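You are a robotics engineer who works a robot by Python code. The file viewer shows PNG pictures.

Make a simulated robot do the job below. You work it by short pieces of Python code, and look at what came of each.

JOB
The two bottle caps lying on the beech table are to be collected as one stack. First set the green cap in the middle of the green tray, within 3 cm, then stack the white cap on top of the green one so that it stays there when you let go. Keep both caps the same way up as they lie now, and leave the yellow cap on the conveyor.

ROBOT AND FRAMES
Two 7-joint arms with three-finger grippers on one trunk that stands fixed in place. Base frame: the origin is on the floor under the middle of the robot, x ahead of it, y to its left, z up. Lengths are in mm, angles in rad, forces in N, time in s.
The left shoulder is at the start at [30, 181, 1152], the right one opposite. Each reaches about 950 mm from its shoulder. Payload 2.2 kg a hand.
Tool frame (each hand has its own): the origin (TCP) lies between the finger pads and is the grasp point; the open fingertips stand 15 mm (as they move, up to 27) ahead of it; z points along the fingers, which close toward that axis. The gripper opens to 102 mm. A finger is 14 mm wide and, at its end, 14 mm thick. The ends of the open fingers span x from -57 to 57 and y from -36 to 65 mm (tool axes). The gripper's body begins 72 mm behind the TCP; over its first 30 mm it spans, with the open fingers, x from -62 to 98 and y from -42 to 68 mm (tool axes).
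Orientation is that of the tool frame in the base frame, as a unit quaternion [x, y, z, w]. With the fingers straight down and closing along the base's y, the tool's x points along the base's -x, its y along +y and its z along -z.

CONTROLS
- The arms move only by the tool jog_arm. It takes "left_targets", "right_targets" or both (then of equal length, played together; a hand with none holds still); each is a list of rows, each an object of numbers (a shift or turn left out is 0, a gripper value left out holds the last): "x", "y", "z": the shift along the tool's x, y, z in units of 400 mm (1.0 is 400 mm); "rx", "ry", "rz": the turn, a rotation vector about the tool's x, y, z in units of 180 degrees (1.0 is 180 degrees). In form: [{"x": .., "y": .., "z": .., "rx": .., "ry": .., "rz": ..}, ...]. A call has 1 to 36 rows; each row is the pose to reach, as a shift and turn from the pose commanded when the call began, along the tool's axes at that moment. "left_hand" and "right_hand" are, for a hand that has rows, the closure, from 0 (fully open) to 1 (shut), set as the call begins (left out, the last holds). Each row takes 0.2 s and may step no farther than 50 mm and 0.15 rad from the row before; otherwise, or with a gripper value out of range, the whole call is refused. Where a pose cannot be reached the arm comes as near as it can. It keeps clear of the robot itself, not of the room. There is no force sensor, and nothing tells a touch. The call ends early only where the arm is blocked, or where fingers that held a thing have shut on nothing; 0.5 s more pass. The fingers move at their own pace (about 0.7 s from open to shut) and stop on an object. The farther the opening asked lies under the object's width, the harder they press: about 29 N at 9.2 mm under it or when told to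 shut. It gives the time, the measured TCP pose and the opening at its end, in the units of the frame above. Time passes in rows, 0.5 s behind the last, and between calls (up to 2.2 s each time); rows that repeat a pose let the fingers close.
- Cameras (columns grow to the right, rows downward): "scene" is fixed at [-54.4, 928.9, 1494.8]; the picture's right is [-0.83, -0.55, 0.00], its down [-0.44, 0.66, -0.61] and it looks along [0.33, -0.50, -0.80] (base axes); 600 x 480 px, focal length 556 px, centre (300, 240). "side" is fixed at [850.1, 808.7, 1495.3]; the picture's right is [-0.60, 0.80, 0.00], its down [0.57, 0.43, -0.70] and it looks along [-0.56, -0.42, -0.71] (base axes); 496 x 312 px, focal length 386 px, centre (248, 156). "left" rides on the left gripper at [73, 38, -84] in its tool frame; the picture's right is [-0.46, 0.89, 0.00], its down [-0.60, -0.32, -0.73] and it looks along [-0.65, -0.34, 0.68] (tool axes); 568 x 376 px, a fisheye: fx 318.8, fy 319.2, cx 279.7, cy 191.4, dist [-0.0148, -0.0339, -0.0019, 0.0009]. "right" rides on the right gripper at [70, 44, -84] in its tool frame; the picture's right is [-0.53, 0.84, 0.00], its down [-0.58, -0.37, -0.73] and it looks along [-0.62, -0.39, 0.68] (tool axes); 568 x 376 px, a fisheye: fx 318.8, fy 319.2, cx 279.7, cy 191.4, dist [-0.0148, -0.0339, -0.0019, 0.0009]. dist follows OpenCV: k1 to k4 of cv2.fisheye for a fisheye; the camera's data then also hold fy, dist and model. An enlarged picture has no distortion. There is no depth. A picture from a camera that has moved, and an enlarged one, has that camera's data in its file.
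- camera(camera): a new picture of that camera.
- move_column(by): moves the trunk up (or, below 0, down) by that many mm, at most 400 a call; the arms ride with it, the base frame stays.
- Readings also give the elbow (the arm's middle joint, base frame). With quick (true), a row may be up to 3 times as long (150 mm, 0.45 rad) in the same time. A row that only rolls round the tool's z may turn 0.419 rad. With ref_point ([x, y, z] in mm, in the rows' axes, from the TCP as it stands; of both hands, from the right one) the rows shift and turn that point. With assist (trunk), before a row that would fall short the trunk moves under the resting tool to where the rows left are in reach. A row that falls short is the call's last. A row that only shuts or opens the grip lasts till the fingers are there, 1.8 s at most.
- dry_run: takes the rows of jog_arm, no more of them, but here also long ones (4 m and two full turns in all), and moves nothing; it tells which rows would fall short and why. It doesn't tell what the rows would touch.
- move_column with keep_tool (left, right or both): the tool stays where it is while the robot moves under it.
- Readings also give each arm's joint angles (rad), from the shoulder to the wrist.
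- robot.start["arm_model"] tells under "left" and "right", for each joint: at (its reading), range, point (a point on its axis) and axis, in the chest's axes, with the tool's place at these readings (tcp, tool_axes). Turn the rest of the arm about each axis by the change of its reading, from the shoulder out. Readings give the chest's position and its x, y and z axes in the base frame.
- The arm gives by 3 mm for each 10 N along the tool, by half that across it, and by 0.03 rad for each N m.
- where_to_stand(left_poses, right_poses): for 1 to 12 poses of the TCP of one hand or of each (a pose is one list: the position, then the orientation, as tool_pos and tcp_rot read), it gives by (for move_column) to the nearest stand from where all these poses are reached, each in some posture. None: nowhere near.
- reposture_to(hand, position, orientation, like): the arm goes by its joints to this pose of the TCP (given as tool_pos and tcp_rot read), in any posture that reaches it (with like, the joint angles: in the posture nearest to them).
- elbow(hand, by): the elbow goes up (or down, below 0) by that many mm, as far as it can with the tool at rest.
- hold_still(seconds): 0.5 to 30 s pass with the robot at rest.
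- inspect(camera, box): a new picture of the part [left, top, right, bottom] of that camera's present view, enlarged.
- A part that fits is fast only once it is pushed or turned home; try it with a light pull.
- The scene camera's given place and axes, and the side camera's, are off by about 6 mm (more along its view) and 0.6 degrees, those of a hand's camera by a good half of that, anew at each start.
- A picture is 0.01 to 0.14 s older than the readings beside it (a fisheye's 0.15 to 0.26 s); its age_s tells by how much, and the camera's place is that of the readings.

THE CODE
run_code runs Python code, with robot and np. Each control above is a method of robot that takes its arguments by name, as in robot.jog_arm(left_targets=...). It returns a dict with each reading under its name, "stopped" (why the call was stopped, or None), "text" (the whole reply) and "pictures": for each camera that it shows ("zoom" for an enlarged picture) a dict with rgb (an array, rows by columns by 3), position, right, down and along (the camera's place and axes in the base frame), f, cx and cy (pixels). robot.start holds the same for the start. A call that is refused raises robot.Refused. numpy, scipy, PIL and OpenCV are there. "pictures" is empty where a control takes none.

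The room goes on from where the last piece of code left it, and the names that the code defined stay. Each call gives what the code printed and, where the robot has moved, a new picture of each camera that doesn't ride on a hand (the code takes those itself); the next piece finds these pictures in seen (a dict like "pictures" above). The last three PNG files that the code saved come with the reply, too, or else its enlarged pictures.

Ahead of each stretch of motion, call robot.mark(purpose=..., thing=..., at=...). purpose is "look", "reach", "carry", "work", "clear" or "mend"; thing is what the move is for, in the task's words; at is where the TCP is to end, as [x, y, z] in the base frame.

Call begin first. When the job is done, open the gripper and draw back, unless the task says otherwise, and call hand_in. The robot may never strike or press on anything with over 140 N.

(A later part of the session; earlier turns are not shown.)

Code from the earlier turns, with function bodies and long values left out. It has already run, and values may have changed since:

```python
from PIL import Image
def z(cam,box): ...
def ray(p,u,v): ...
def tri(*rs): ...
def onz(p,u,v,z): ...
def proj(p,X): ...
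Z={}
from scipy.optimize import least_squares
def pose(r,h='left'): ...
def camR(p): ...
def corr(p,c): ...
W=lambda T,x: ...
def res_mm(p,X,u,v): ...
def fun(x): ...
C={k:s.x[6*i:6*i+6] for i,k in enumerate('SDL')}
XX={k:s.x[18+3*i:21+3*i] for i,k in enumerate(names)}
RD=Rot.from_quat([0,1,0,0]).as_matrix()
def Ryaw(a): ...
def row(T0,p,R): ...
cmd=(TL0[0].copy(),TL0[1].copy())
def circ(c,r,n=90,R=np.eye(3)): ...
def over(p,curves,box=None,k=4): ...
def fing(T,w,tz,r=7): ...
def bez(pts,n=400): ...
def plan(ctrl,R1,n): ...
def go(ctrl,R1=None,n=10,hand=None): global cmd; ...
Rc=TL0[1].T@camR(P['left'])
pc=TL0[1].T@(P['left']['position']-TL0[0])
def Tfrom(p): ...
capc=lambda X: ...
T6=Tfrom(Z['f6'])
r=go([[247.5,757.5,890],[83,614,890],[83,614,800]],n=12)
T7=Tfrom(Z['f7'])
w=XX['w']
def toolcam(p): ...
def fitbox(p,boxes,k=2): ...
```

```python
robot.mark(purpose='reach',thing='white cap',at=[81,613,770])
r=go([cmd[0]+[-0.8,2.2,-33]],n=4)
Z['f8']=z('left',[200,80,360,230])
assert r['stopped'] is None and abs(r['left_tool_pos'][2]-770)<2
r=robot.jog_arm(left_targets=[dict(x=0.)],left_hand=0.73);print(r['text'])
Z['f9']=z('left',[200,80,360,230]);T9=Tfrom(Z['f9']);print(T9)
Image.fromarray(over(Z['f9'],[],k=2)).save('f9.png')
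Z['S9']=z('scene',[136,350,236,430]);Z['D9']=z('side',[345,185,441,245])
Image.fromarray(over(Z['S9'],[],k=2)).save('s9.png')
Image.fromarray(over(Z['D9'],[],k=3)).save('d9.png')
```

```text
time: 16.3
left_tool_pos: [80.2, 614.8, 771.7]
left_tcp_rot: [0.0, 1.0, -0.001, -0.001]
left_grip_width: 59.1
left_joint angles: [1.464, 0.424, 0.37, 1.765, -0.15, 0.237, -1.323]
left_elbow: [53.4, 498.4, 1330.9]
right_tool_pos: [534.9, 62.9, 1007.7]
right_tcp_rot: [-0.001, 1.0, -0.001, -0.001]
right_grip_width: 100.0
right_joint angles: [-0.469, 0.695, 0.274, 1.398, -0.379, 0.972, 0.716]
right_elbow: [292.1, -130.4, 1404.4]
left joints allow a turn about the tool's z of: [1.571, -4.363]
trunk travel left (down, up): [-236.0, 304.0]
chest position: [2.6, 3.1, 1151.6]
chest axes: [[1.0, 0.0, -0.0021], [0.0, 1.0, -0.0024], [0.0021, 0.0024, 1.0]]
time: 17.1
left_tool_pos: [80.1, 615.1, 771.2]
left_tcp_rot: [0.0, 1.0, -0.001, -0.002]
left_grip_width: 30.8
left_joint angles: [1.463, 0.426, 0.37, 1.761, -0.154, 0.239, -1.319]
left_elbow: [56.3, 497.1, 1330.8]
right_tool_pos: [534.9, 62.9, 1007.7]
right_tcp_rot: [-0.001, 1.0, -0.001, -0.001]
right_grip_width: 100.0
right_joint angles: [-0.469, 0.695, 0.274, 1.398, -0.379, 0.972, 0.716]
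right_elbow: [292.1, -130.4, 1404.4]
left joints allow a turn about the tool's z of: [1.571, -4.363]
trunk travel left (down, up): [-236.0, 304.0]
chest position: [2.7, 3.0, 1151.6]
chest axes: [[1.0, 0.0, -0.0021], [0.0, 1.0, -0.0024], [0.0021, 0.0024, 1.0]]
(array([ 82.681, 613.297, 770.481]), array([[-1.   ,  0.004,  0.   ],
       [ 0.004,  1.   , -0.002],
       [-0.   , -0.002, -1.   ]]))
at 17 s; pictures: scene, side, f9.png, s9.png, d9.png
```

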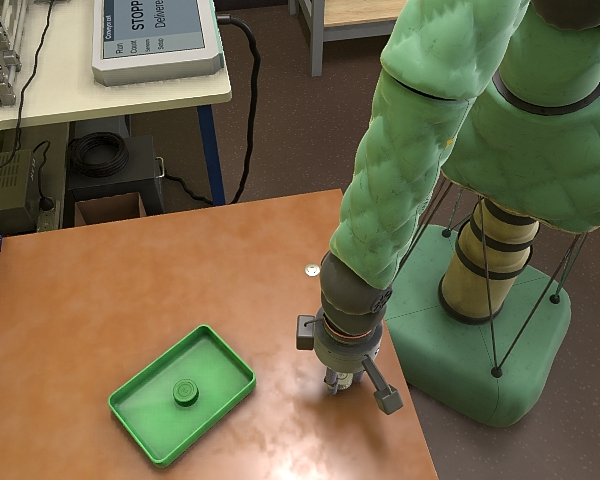

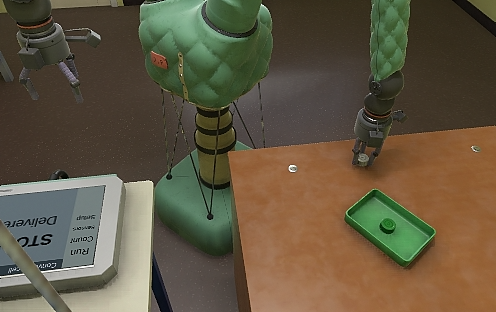

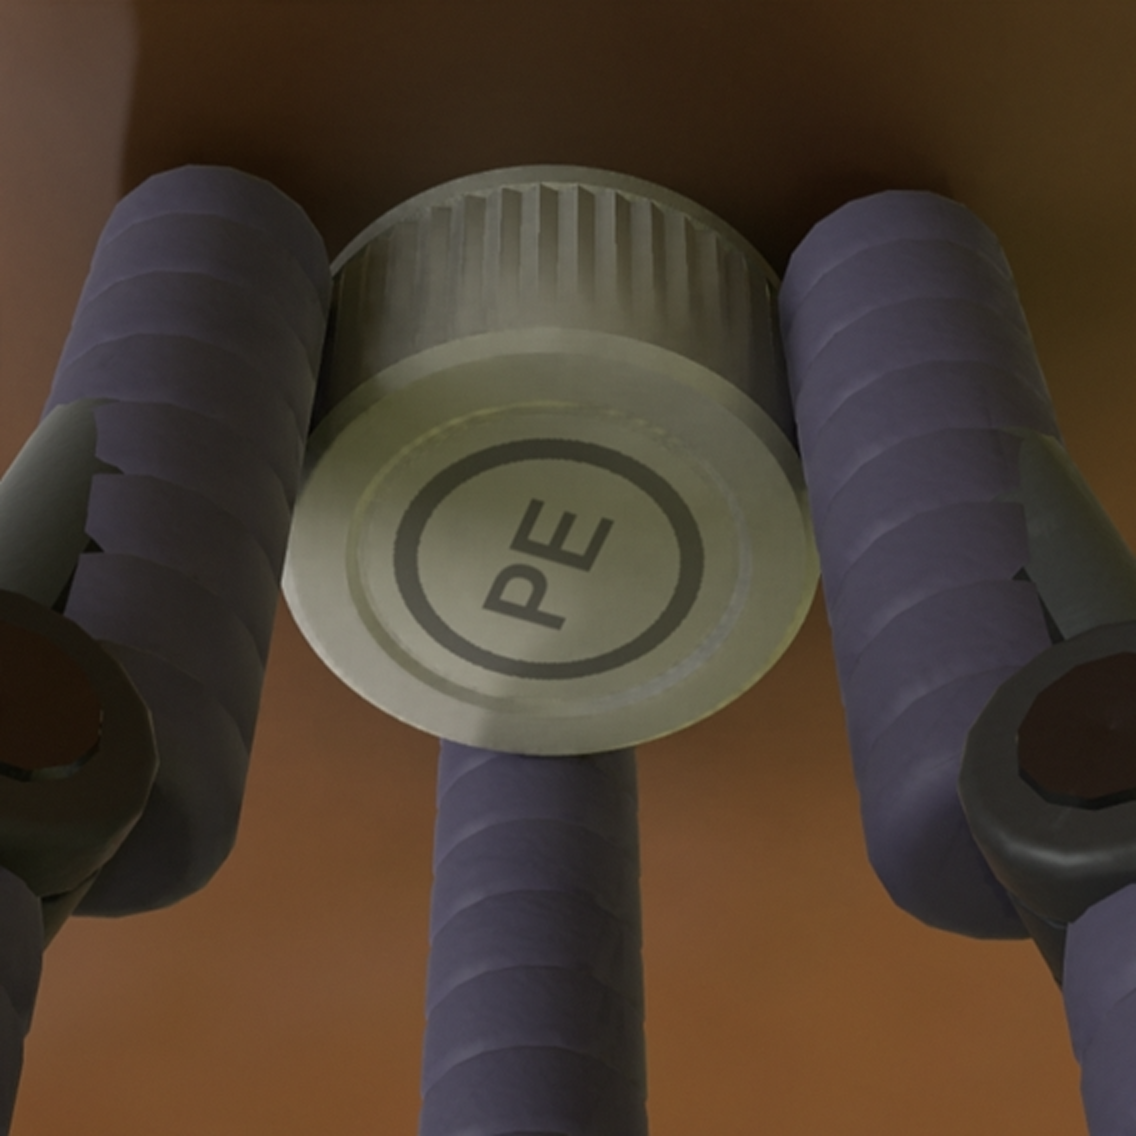

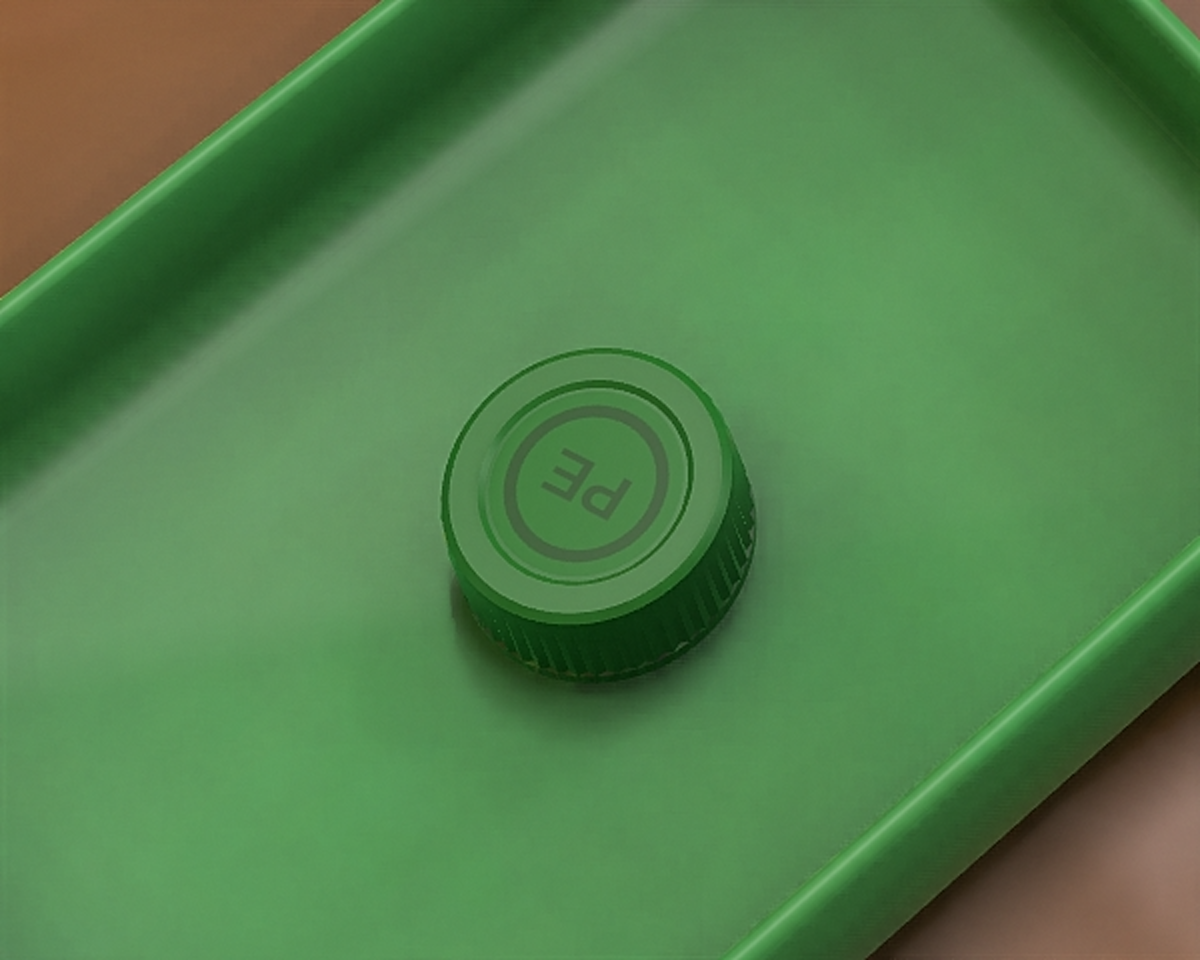

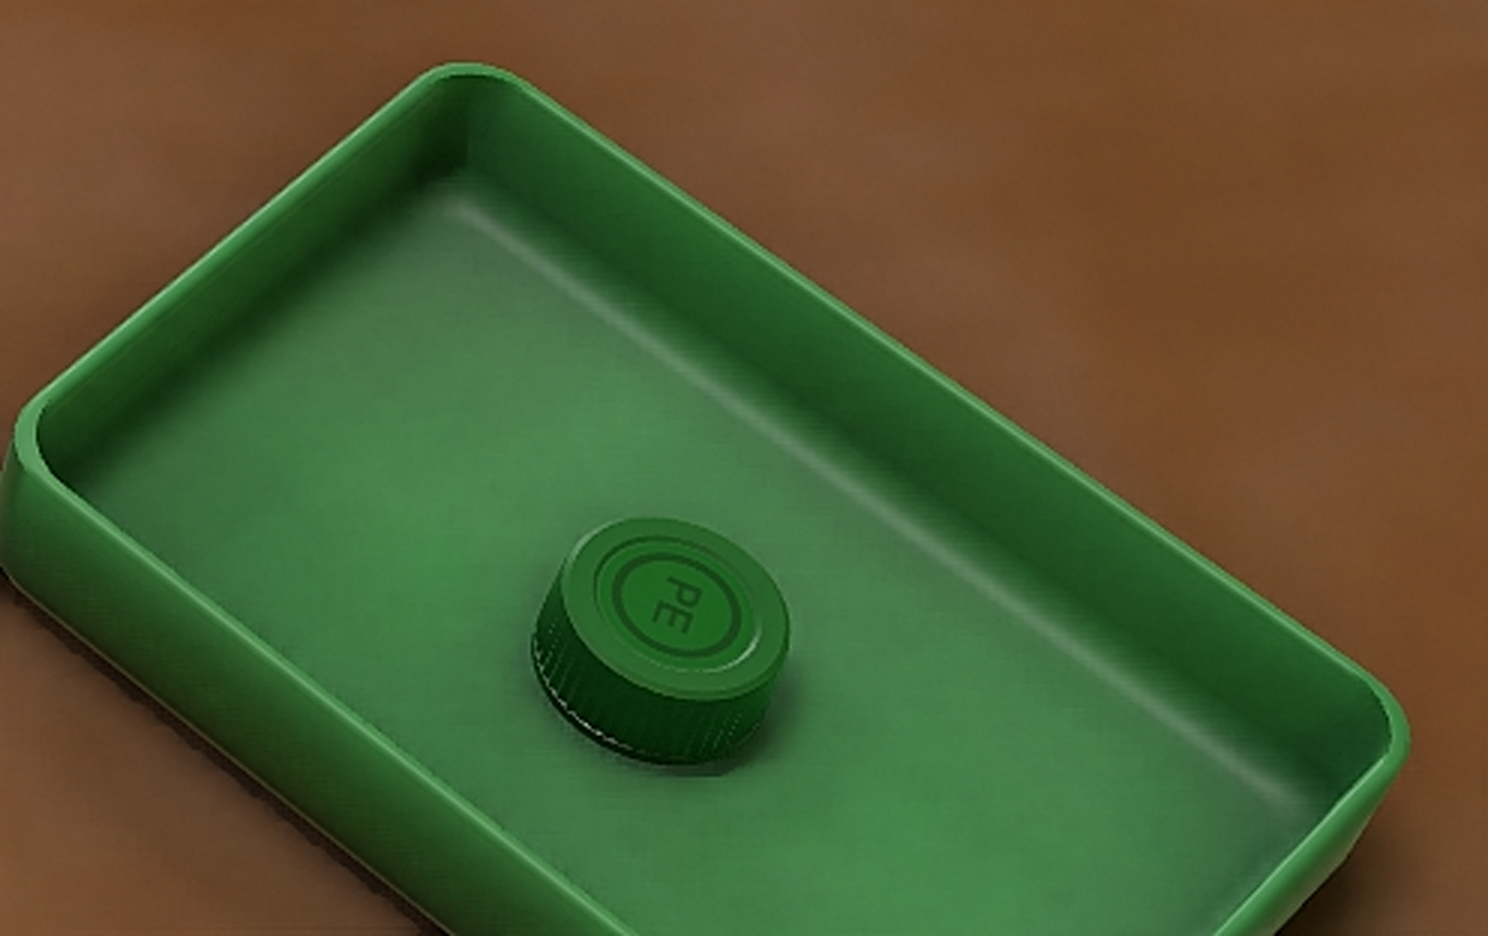

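```python
G,e=tri(ray(corr(Z['S9'],C['S']),586.5/2,483.5/2),ray(corr(Z['D9'],C['D']),677/3,604.5/3));print(G,e)
robot.mark(purpose='carry',thing='white cap',at=[246,756,790])
r=go([cmd[0]+[0,0,110],[247,757.3,885],[247,757.3,803]],n=13)
Z['f10']=z('left',[200,50,360,200]);T10=Tfrom(Z['f10']);print(T10)
Z['D10']=z('side',[355,200,419,240])
Z['S10']=z('scene',[136,350,236,430])
Image.fromarray(over(Z['f10'],[],k=2)).save('f10.png')
Image.fromarray(over(Z['D10'],[],k=3)).save('d10.png')
Image.fromarray(over(Z['S10'],[],k=2)).save('s10.png')
```

```text
[245.435 755.224 758.409] [0.39223624781402855, 0.3922362478137253]
time: 20.1
left_tool_pos: [245.3, 754.8, 805.4]
left_tcp_rot: [0.0, 1.0, -0.001, -0.002]
left_grip_width: 30.4
left_joint angles: [1.216, 0.742, 0.143, 1.204, -0.178, 0.73, -1.103]
left_elbow: [131.6, 521.6, 1269.3]
right_tool_pos: [534.9, 62.8, 1007.8]
right_tcp_rot: [0.0, 1.0, -0.001, -0.001]
right_grip_width: 100.0
right_joint angles: [-0.469, 0.693, 0.274, 1.401, -0.379, 0.97, 0.716]
right_elbow: [291.8, -129.7, 1407.0]
left joints allow a turn about the tool's z of: [1.92, -4.014]
trunk travel left (down, up): [-236.0, 304.0]
chest position: [2.9, 3.0, 1151.6]
chest axes: [[1.0, -0.0001, -0.0026], [0.0, 1.0, -0.0028], [0.0026, 0.0028, 1.0]]
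(array([246.317, 756.387, 803.893]), array([[-1.   ,  0.001, -0.002],
       [ 0.001,  1.   , -0.   ],
       [ 0.002, -0.   , -1.   ]]))
at 20 s; pictures: scene, side, f10.png, d10.png, s10.png
```

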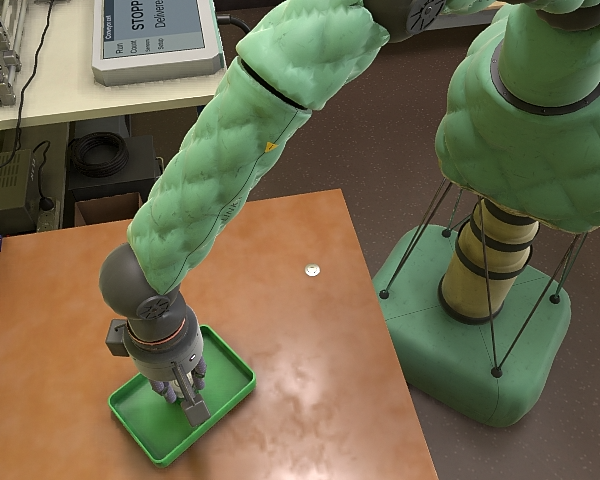

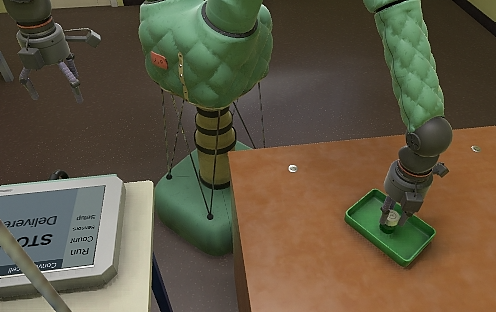

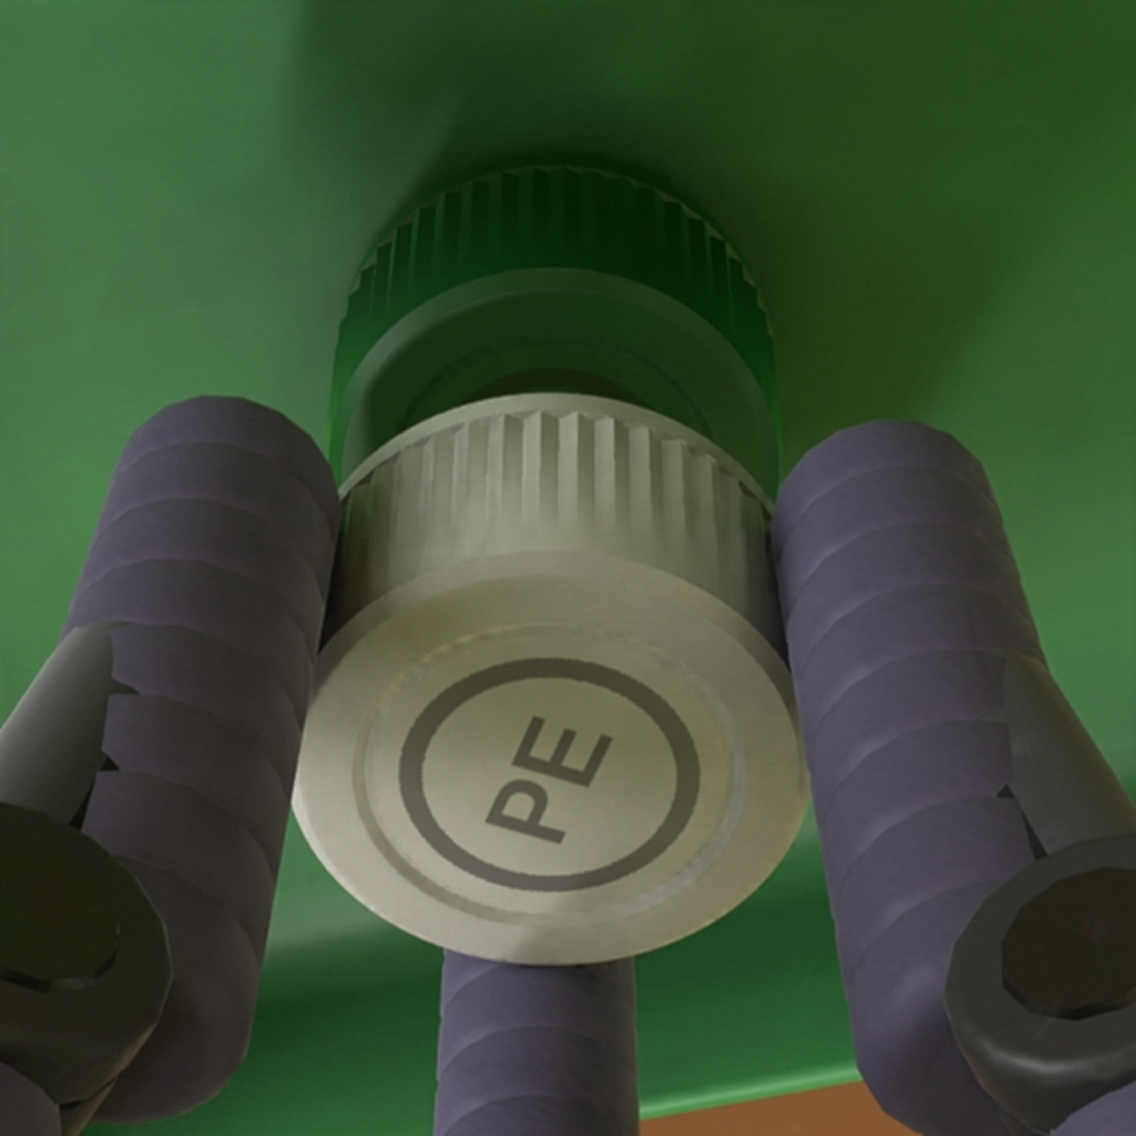

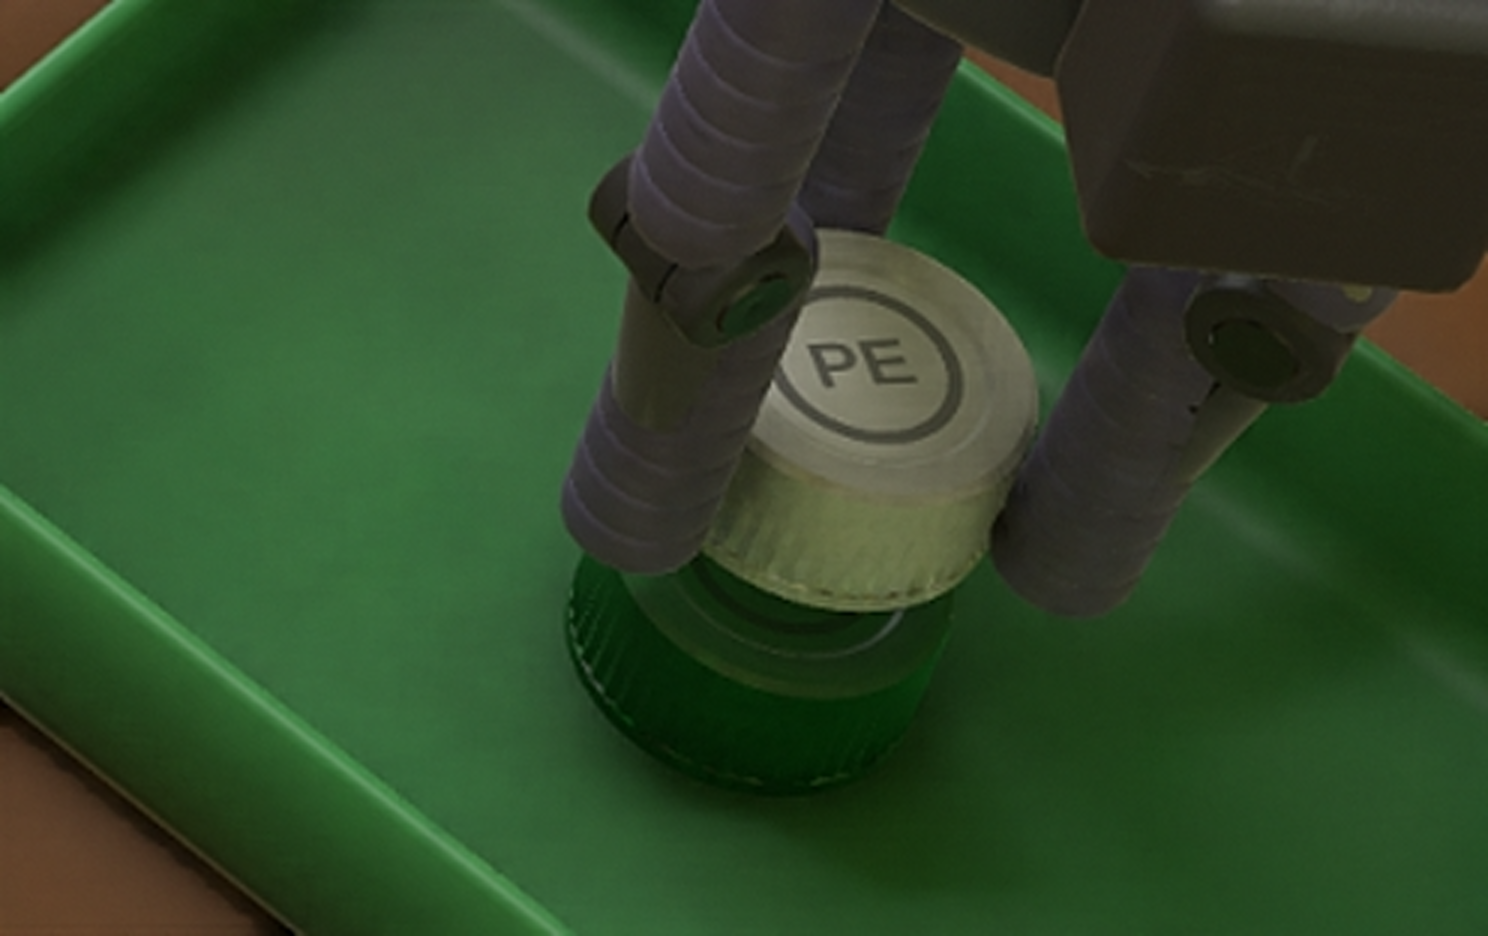

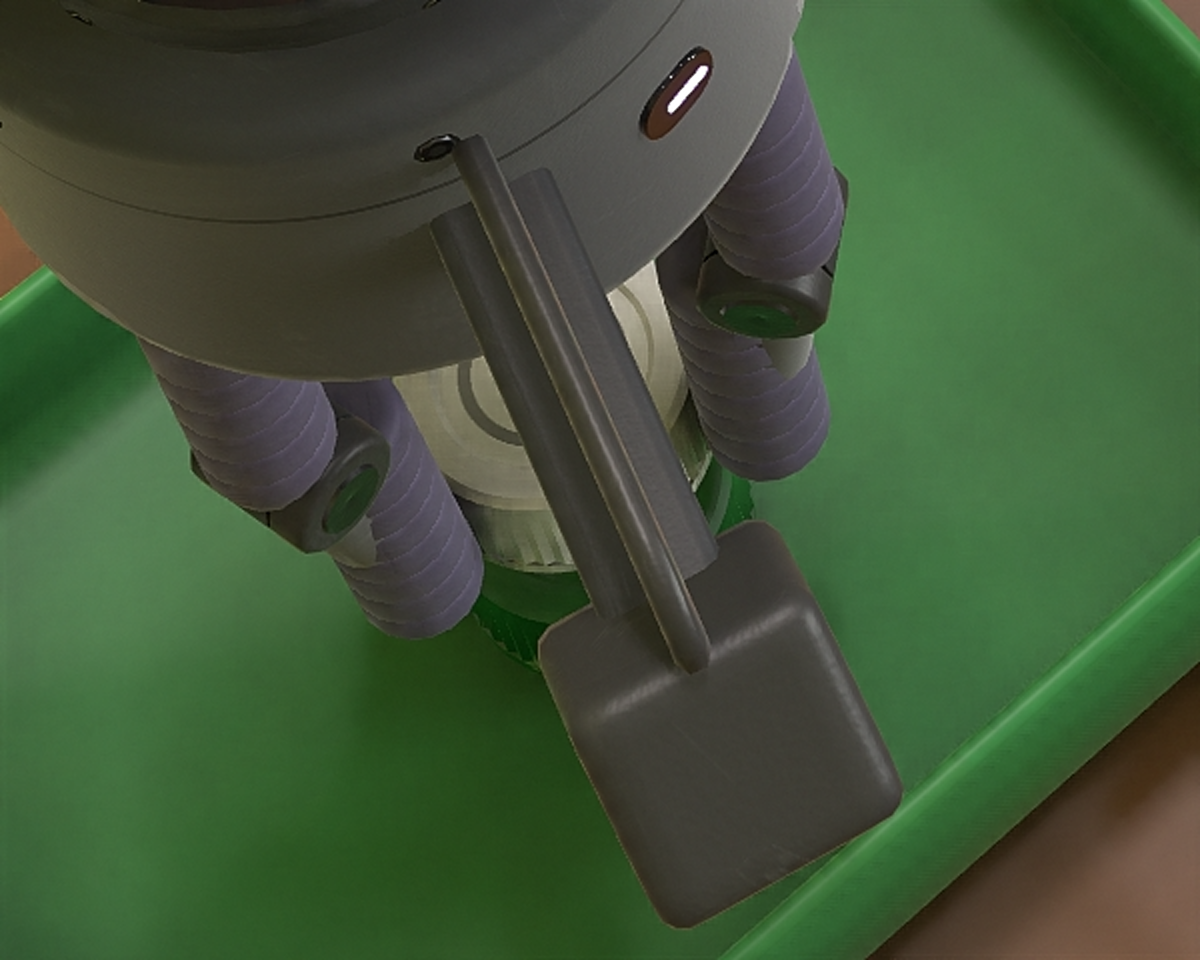

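```python
def ext(q,X,r_,k): 
    u=proj(q,circ(X,r_,720))*k;return np.array([u[:,0].min(),u[:,0].max(),u[:,1].min(),u[:,1].max()])
Wt,e=fitbox(Z['f10'],[(9.35,[399,700,658,891])]);print(Wt,e)
q=toolcam(Z['f10']);print('white outer',ext(q,Wt,16.5,2),'seen top 550 bottom 965')
qD=corr(Z['D10'],C['D']);Gd=onz(corr(Z['D9'],C['D']),677/3,604.5/3,G[2])
print('green in side',ext(qD,Gd,9.35,3),ext(qD,Gd,16.5,3))
print('green in D9',ext(corr(Z['D9'],C['D']),Gd,9.35,3))
def f(d): # d: white top - green top, base axes
    Gt=Wt-RD.T@d
    a=ext(q,Gt,9.35,2);b=ext(q,Gt,16.7,2);c=ext(qD,Gd+d,9.35,3)
    return np.array([(a[2]-368)/13,((b[0]+b[1])/2-554.5)/13,(c[1]-963)/10,(c[2]-285)/10,(c[3]-444)/10])
s2=least_squares(f,[0,0,30.]);print(s2.x,s2.fun)
d=s2.x
Image.fromarray(over(q,capc(Wt)+capc(Wt-RD.T@d)[:2],k=2)).save('f10b.png')
Gs=onz(corr(Z['S9'],C['S']),586.5/2,483.5/2,G[2])
Image.fromarray(np.hstack([over(corr(Z['S10'],C['S']),capc(Gs+d),[180,100,400,320],k=4),over(qD,capc(Gd+d)+capc(Gd),[160,60,380,280],k=4)])).save('d10b.png')
```

```text
[ 1.429 -0.52  13.867] [ 0.135 -0.135 -0.165  0.184]
white outer [283.27  815.592 554.009 968.338] seen top 550 bottom 965
green in side [685.23  880.91  477.357 635.198] [610.785 956.123 418.231 696.807]
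green in D9 [611.656 742.111 551.855 657.084]
[ 0.675 -0.46  32.162] [ 0.021 -0.056 -0.043 -0.025 -0.014]
at 20 s; pictures: f10b.png, d10b.png
```

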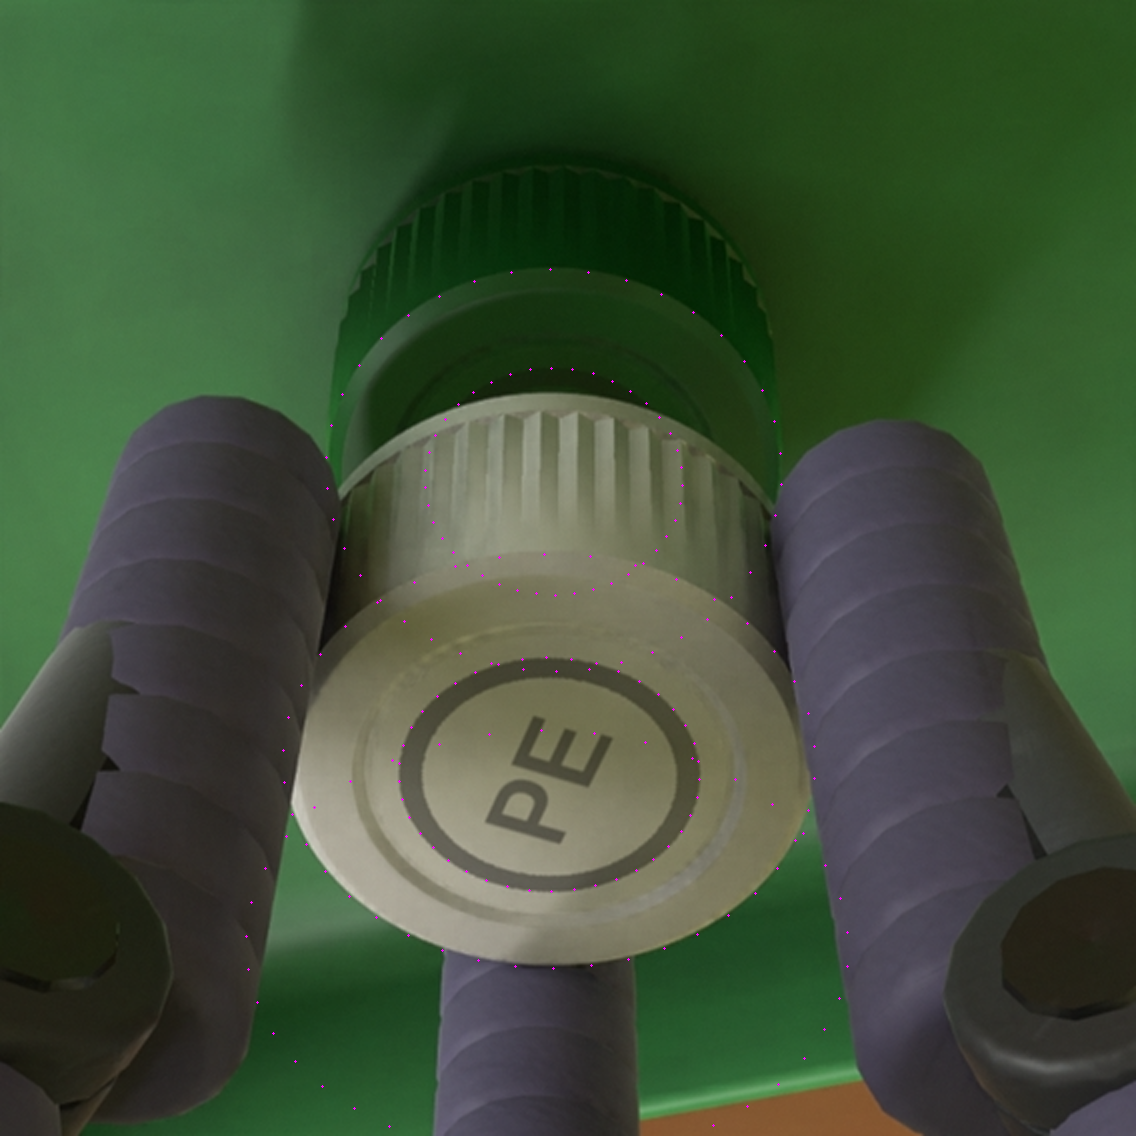

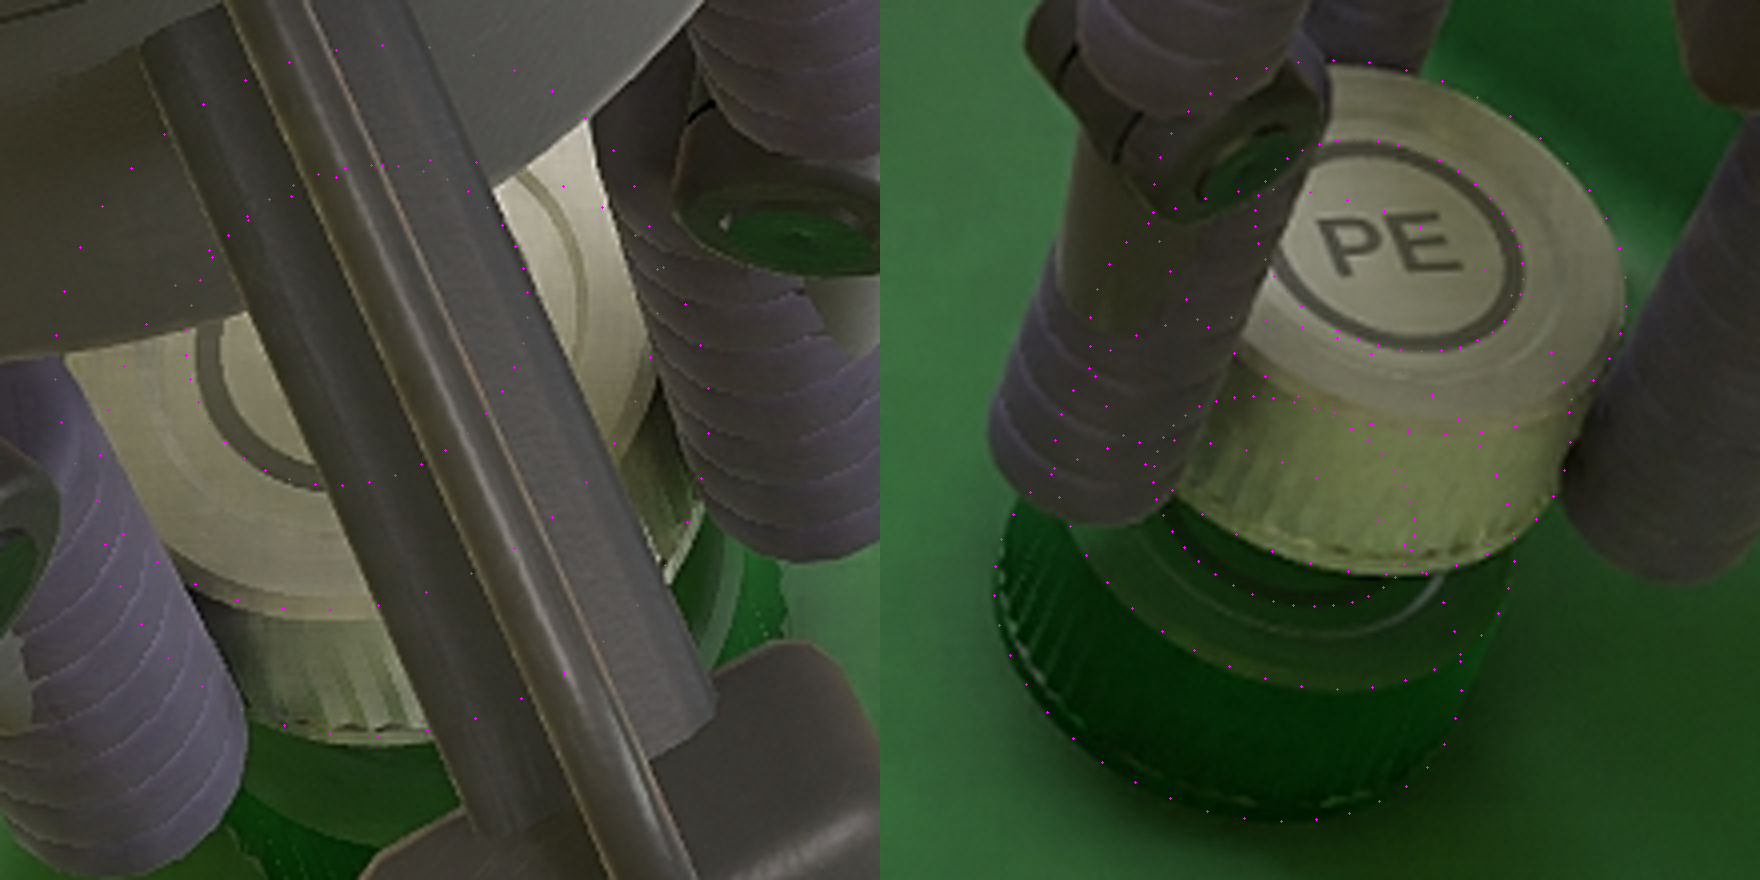

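```python
robot.mark(purpose='carry',thing='white cap',at=[245,756,790])
r=go([cmd[0]+[-0.5,0.4,-15.8]],n=4)
Z['f11']=z('left',[200,50,360,200]);T11=Tfrom(Z['f11']);print(T11)
Z['D11']=z('side',[355,200,419,240])
d0=np.array([0,0,16.8])
Image.fromarray(over(toolcam(Z['f11']),capc(Wt)[:1]+capc(Wt-RD.T@d0)[1:2],k=2)).save('f11.png')
Image.fromarray(over(corr(Z['D11'],C['D']),capc(Gd+d0)[:1],k=3)).save('d11.png')
```

```text
time: 21.4
left_tool_pos: [245.6, 757.2, 791.2]
left_tcp_rot: [0.0, 1.0, -0.001, -0.002]
left_grip_width: 30.4
left_joint angles: [1.22, 0.775, 0.145, 1.178, -0.18, 0.719, -1.103]
left_elbow: [136.1, 522.8, 1259.6]
right_tool_pos: [534.8, 62.7, 1007.8]
right_tcp_rot: [-0.001, 1.0, -0.001, -0.001]
right_grip_width: 100.0
right_joint angles: [-0.469, 0.693, 0.274, 1.401, -0.379, 0.97, 0.716]
right_elbow: [291.8, -129.7, 1407.0]
left joints allow a turn about the tool's z of: [1.92, -4.014]
trunk travel left (down, up): [-236.0, 304.0]
chest position: [2.8, 2.8, 1151.6]
chest axes: [[1.0, 0.0, -0.0025], [0.0, 1.0, -0.0026], [0.0025, 0.0026, 1.0]]
(array([246.45 , 756.631, 789.469]), array([[-1.   ,  0.001, -0.002],
       [ 0.001,  1.   ,  0.001],
       [ 0.002,  0.001, -1.   ]]))
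at 21 s; pictures: scene, side, f11.png, d11.png
```

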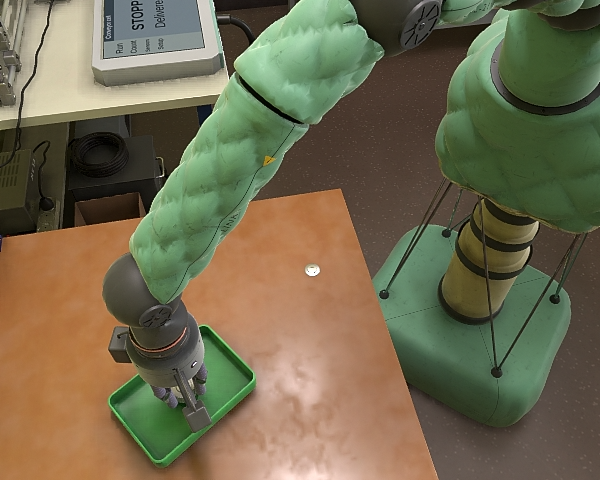

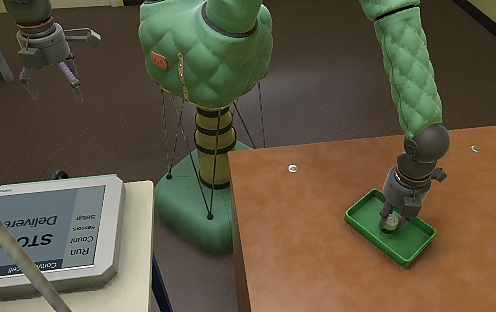

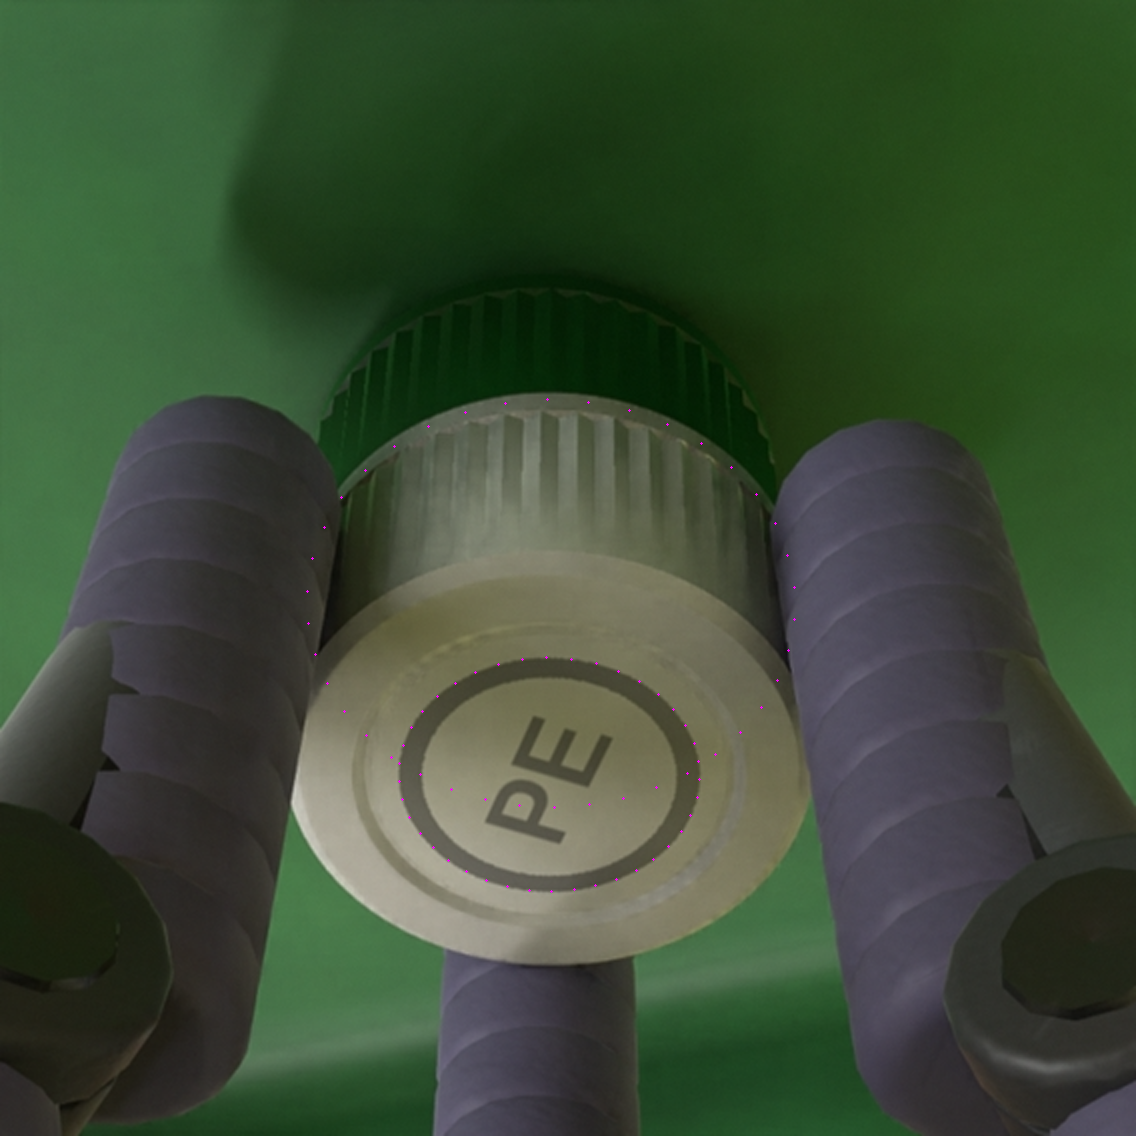

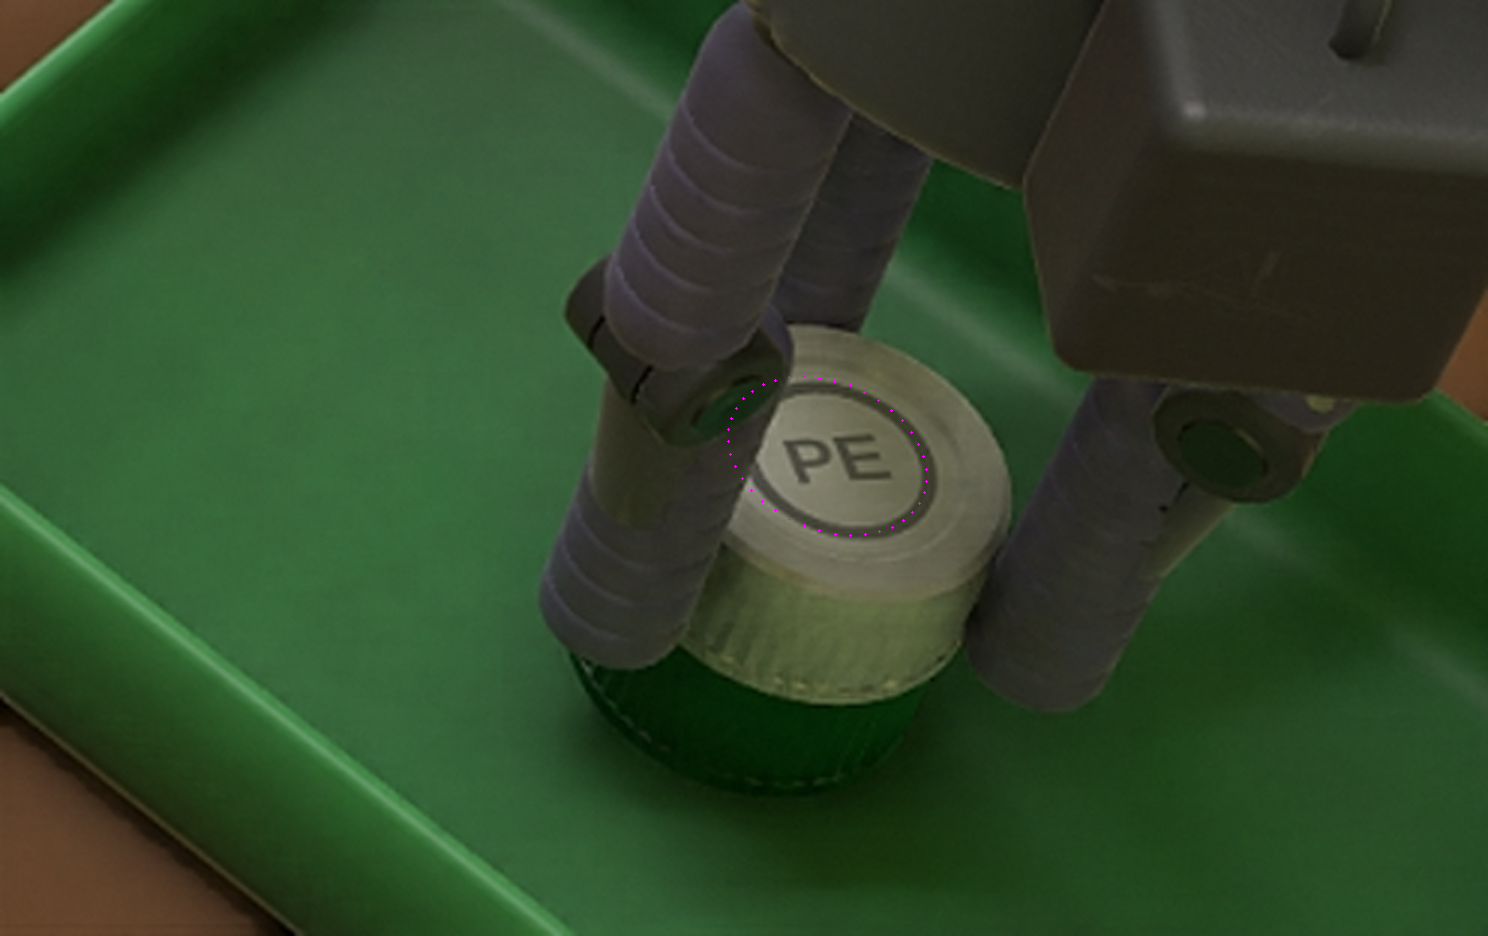

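```python
robot.mark(purpose='clear',thing='white cap',at=[245,756,790])
r=robot.jog_arm(left_targets=[dict(x=0.)],left_hand=0.4);print(r['text'])
Z['f12']=z('left',[200,50,360,200])
Z['D12']=z('side',[355,200,419,240])
Image.fromarray(over(toolcam(Z['f12']),capc(Wt)[:1],k=2)).save('f12.png')
Image.fromarray(over(corr(Z['D12'],C['D']),capc(Gd+d0)[:1],k=3)).save('d12.png')
```

```text
time: 22.3
left_tool_pos: [245.1, 756.9, 790.0]
left_tcp_rot: [0.0, 1.0, -0.001, -0.002]
left_grip_width: 59.8
left_joint angles: [1.222, 0.775, 0.147, 1.178, -0.182, 0.719, -1.103]
left_elbow: [136.1, 522.8, 1257.6]
right_tool_pos: [534.9, 62.8, 1007.7]
right_tcp_rot: [-0.001, 1.0, -0.001, -0.001]
right_grip_width: 100.0
right_joint angles: [-0.469, 0.693, 0.274, 1.401, -0.379, 0.97, 0.716]
right_elbow: [291.8, -129.7, 1407.0]
left joints allow a turn about the tool's z of: [1.92, -4.014]
trunk travel left (down, up): [-236.0, 304.0]
chest position: [2.9, 2.9, 1151.6]
chest axes: [[1.0, 0.0, -0.0026], [0.0, 1.0, -0.0027], [0.0026, 0.0027, 1.0]]
at 22 s; pictures: scene, side, f12.png, d12.png
```

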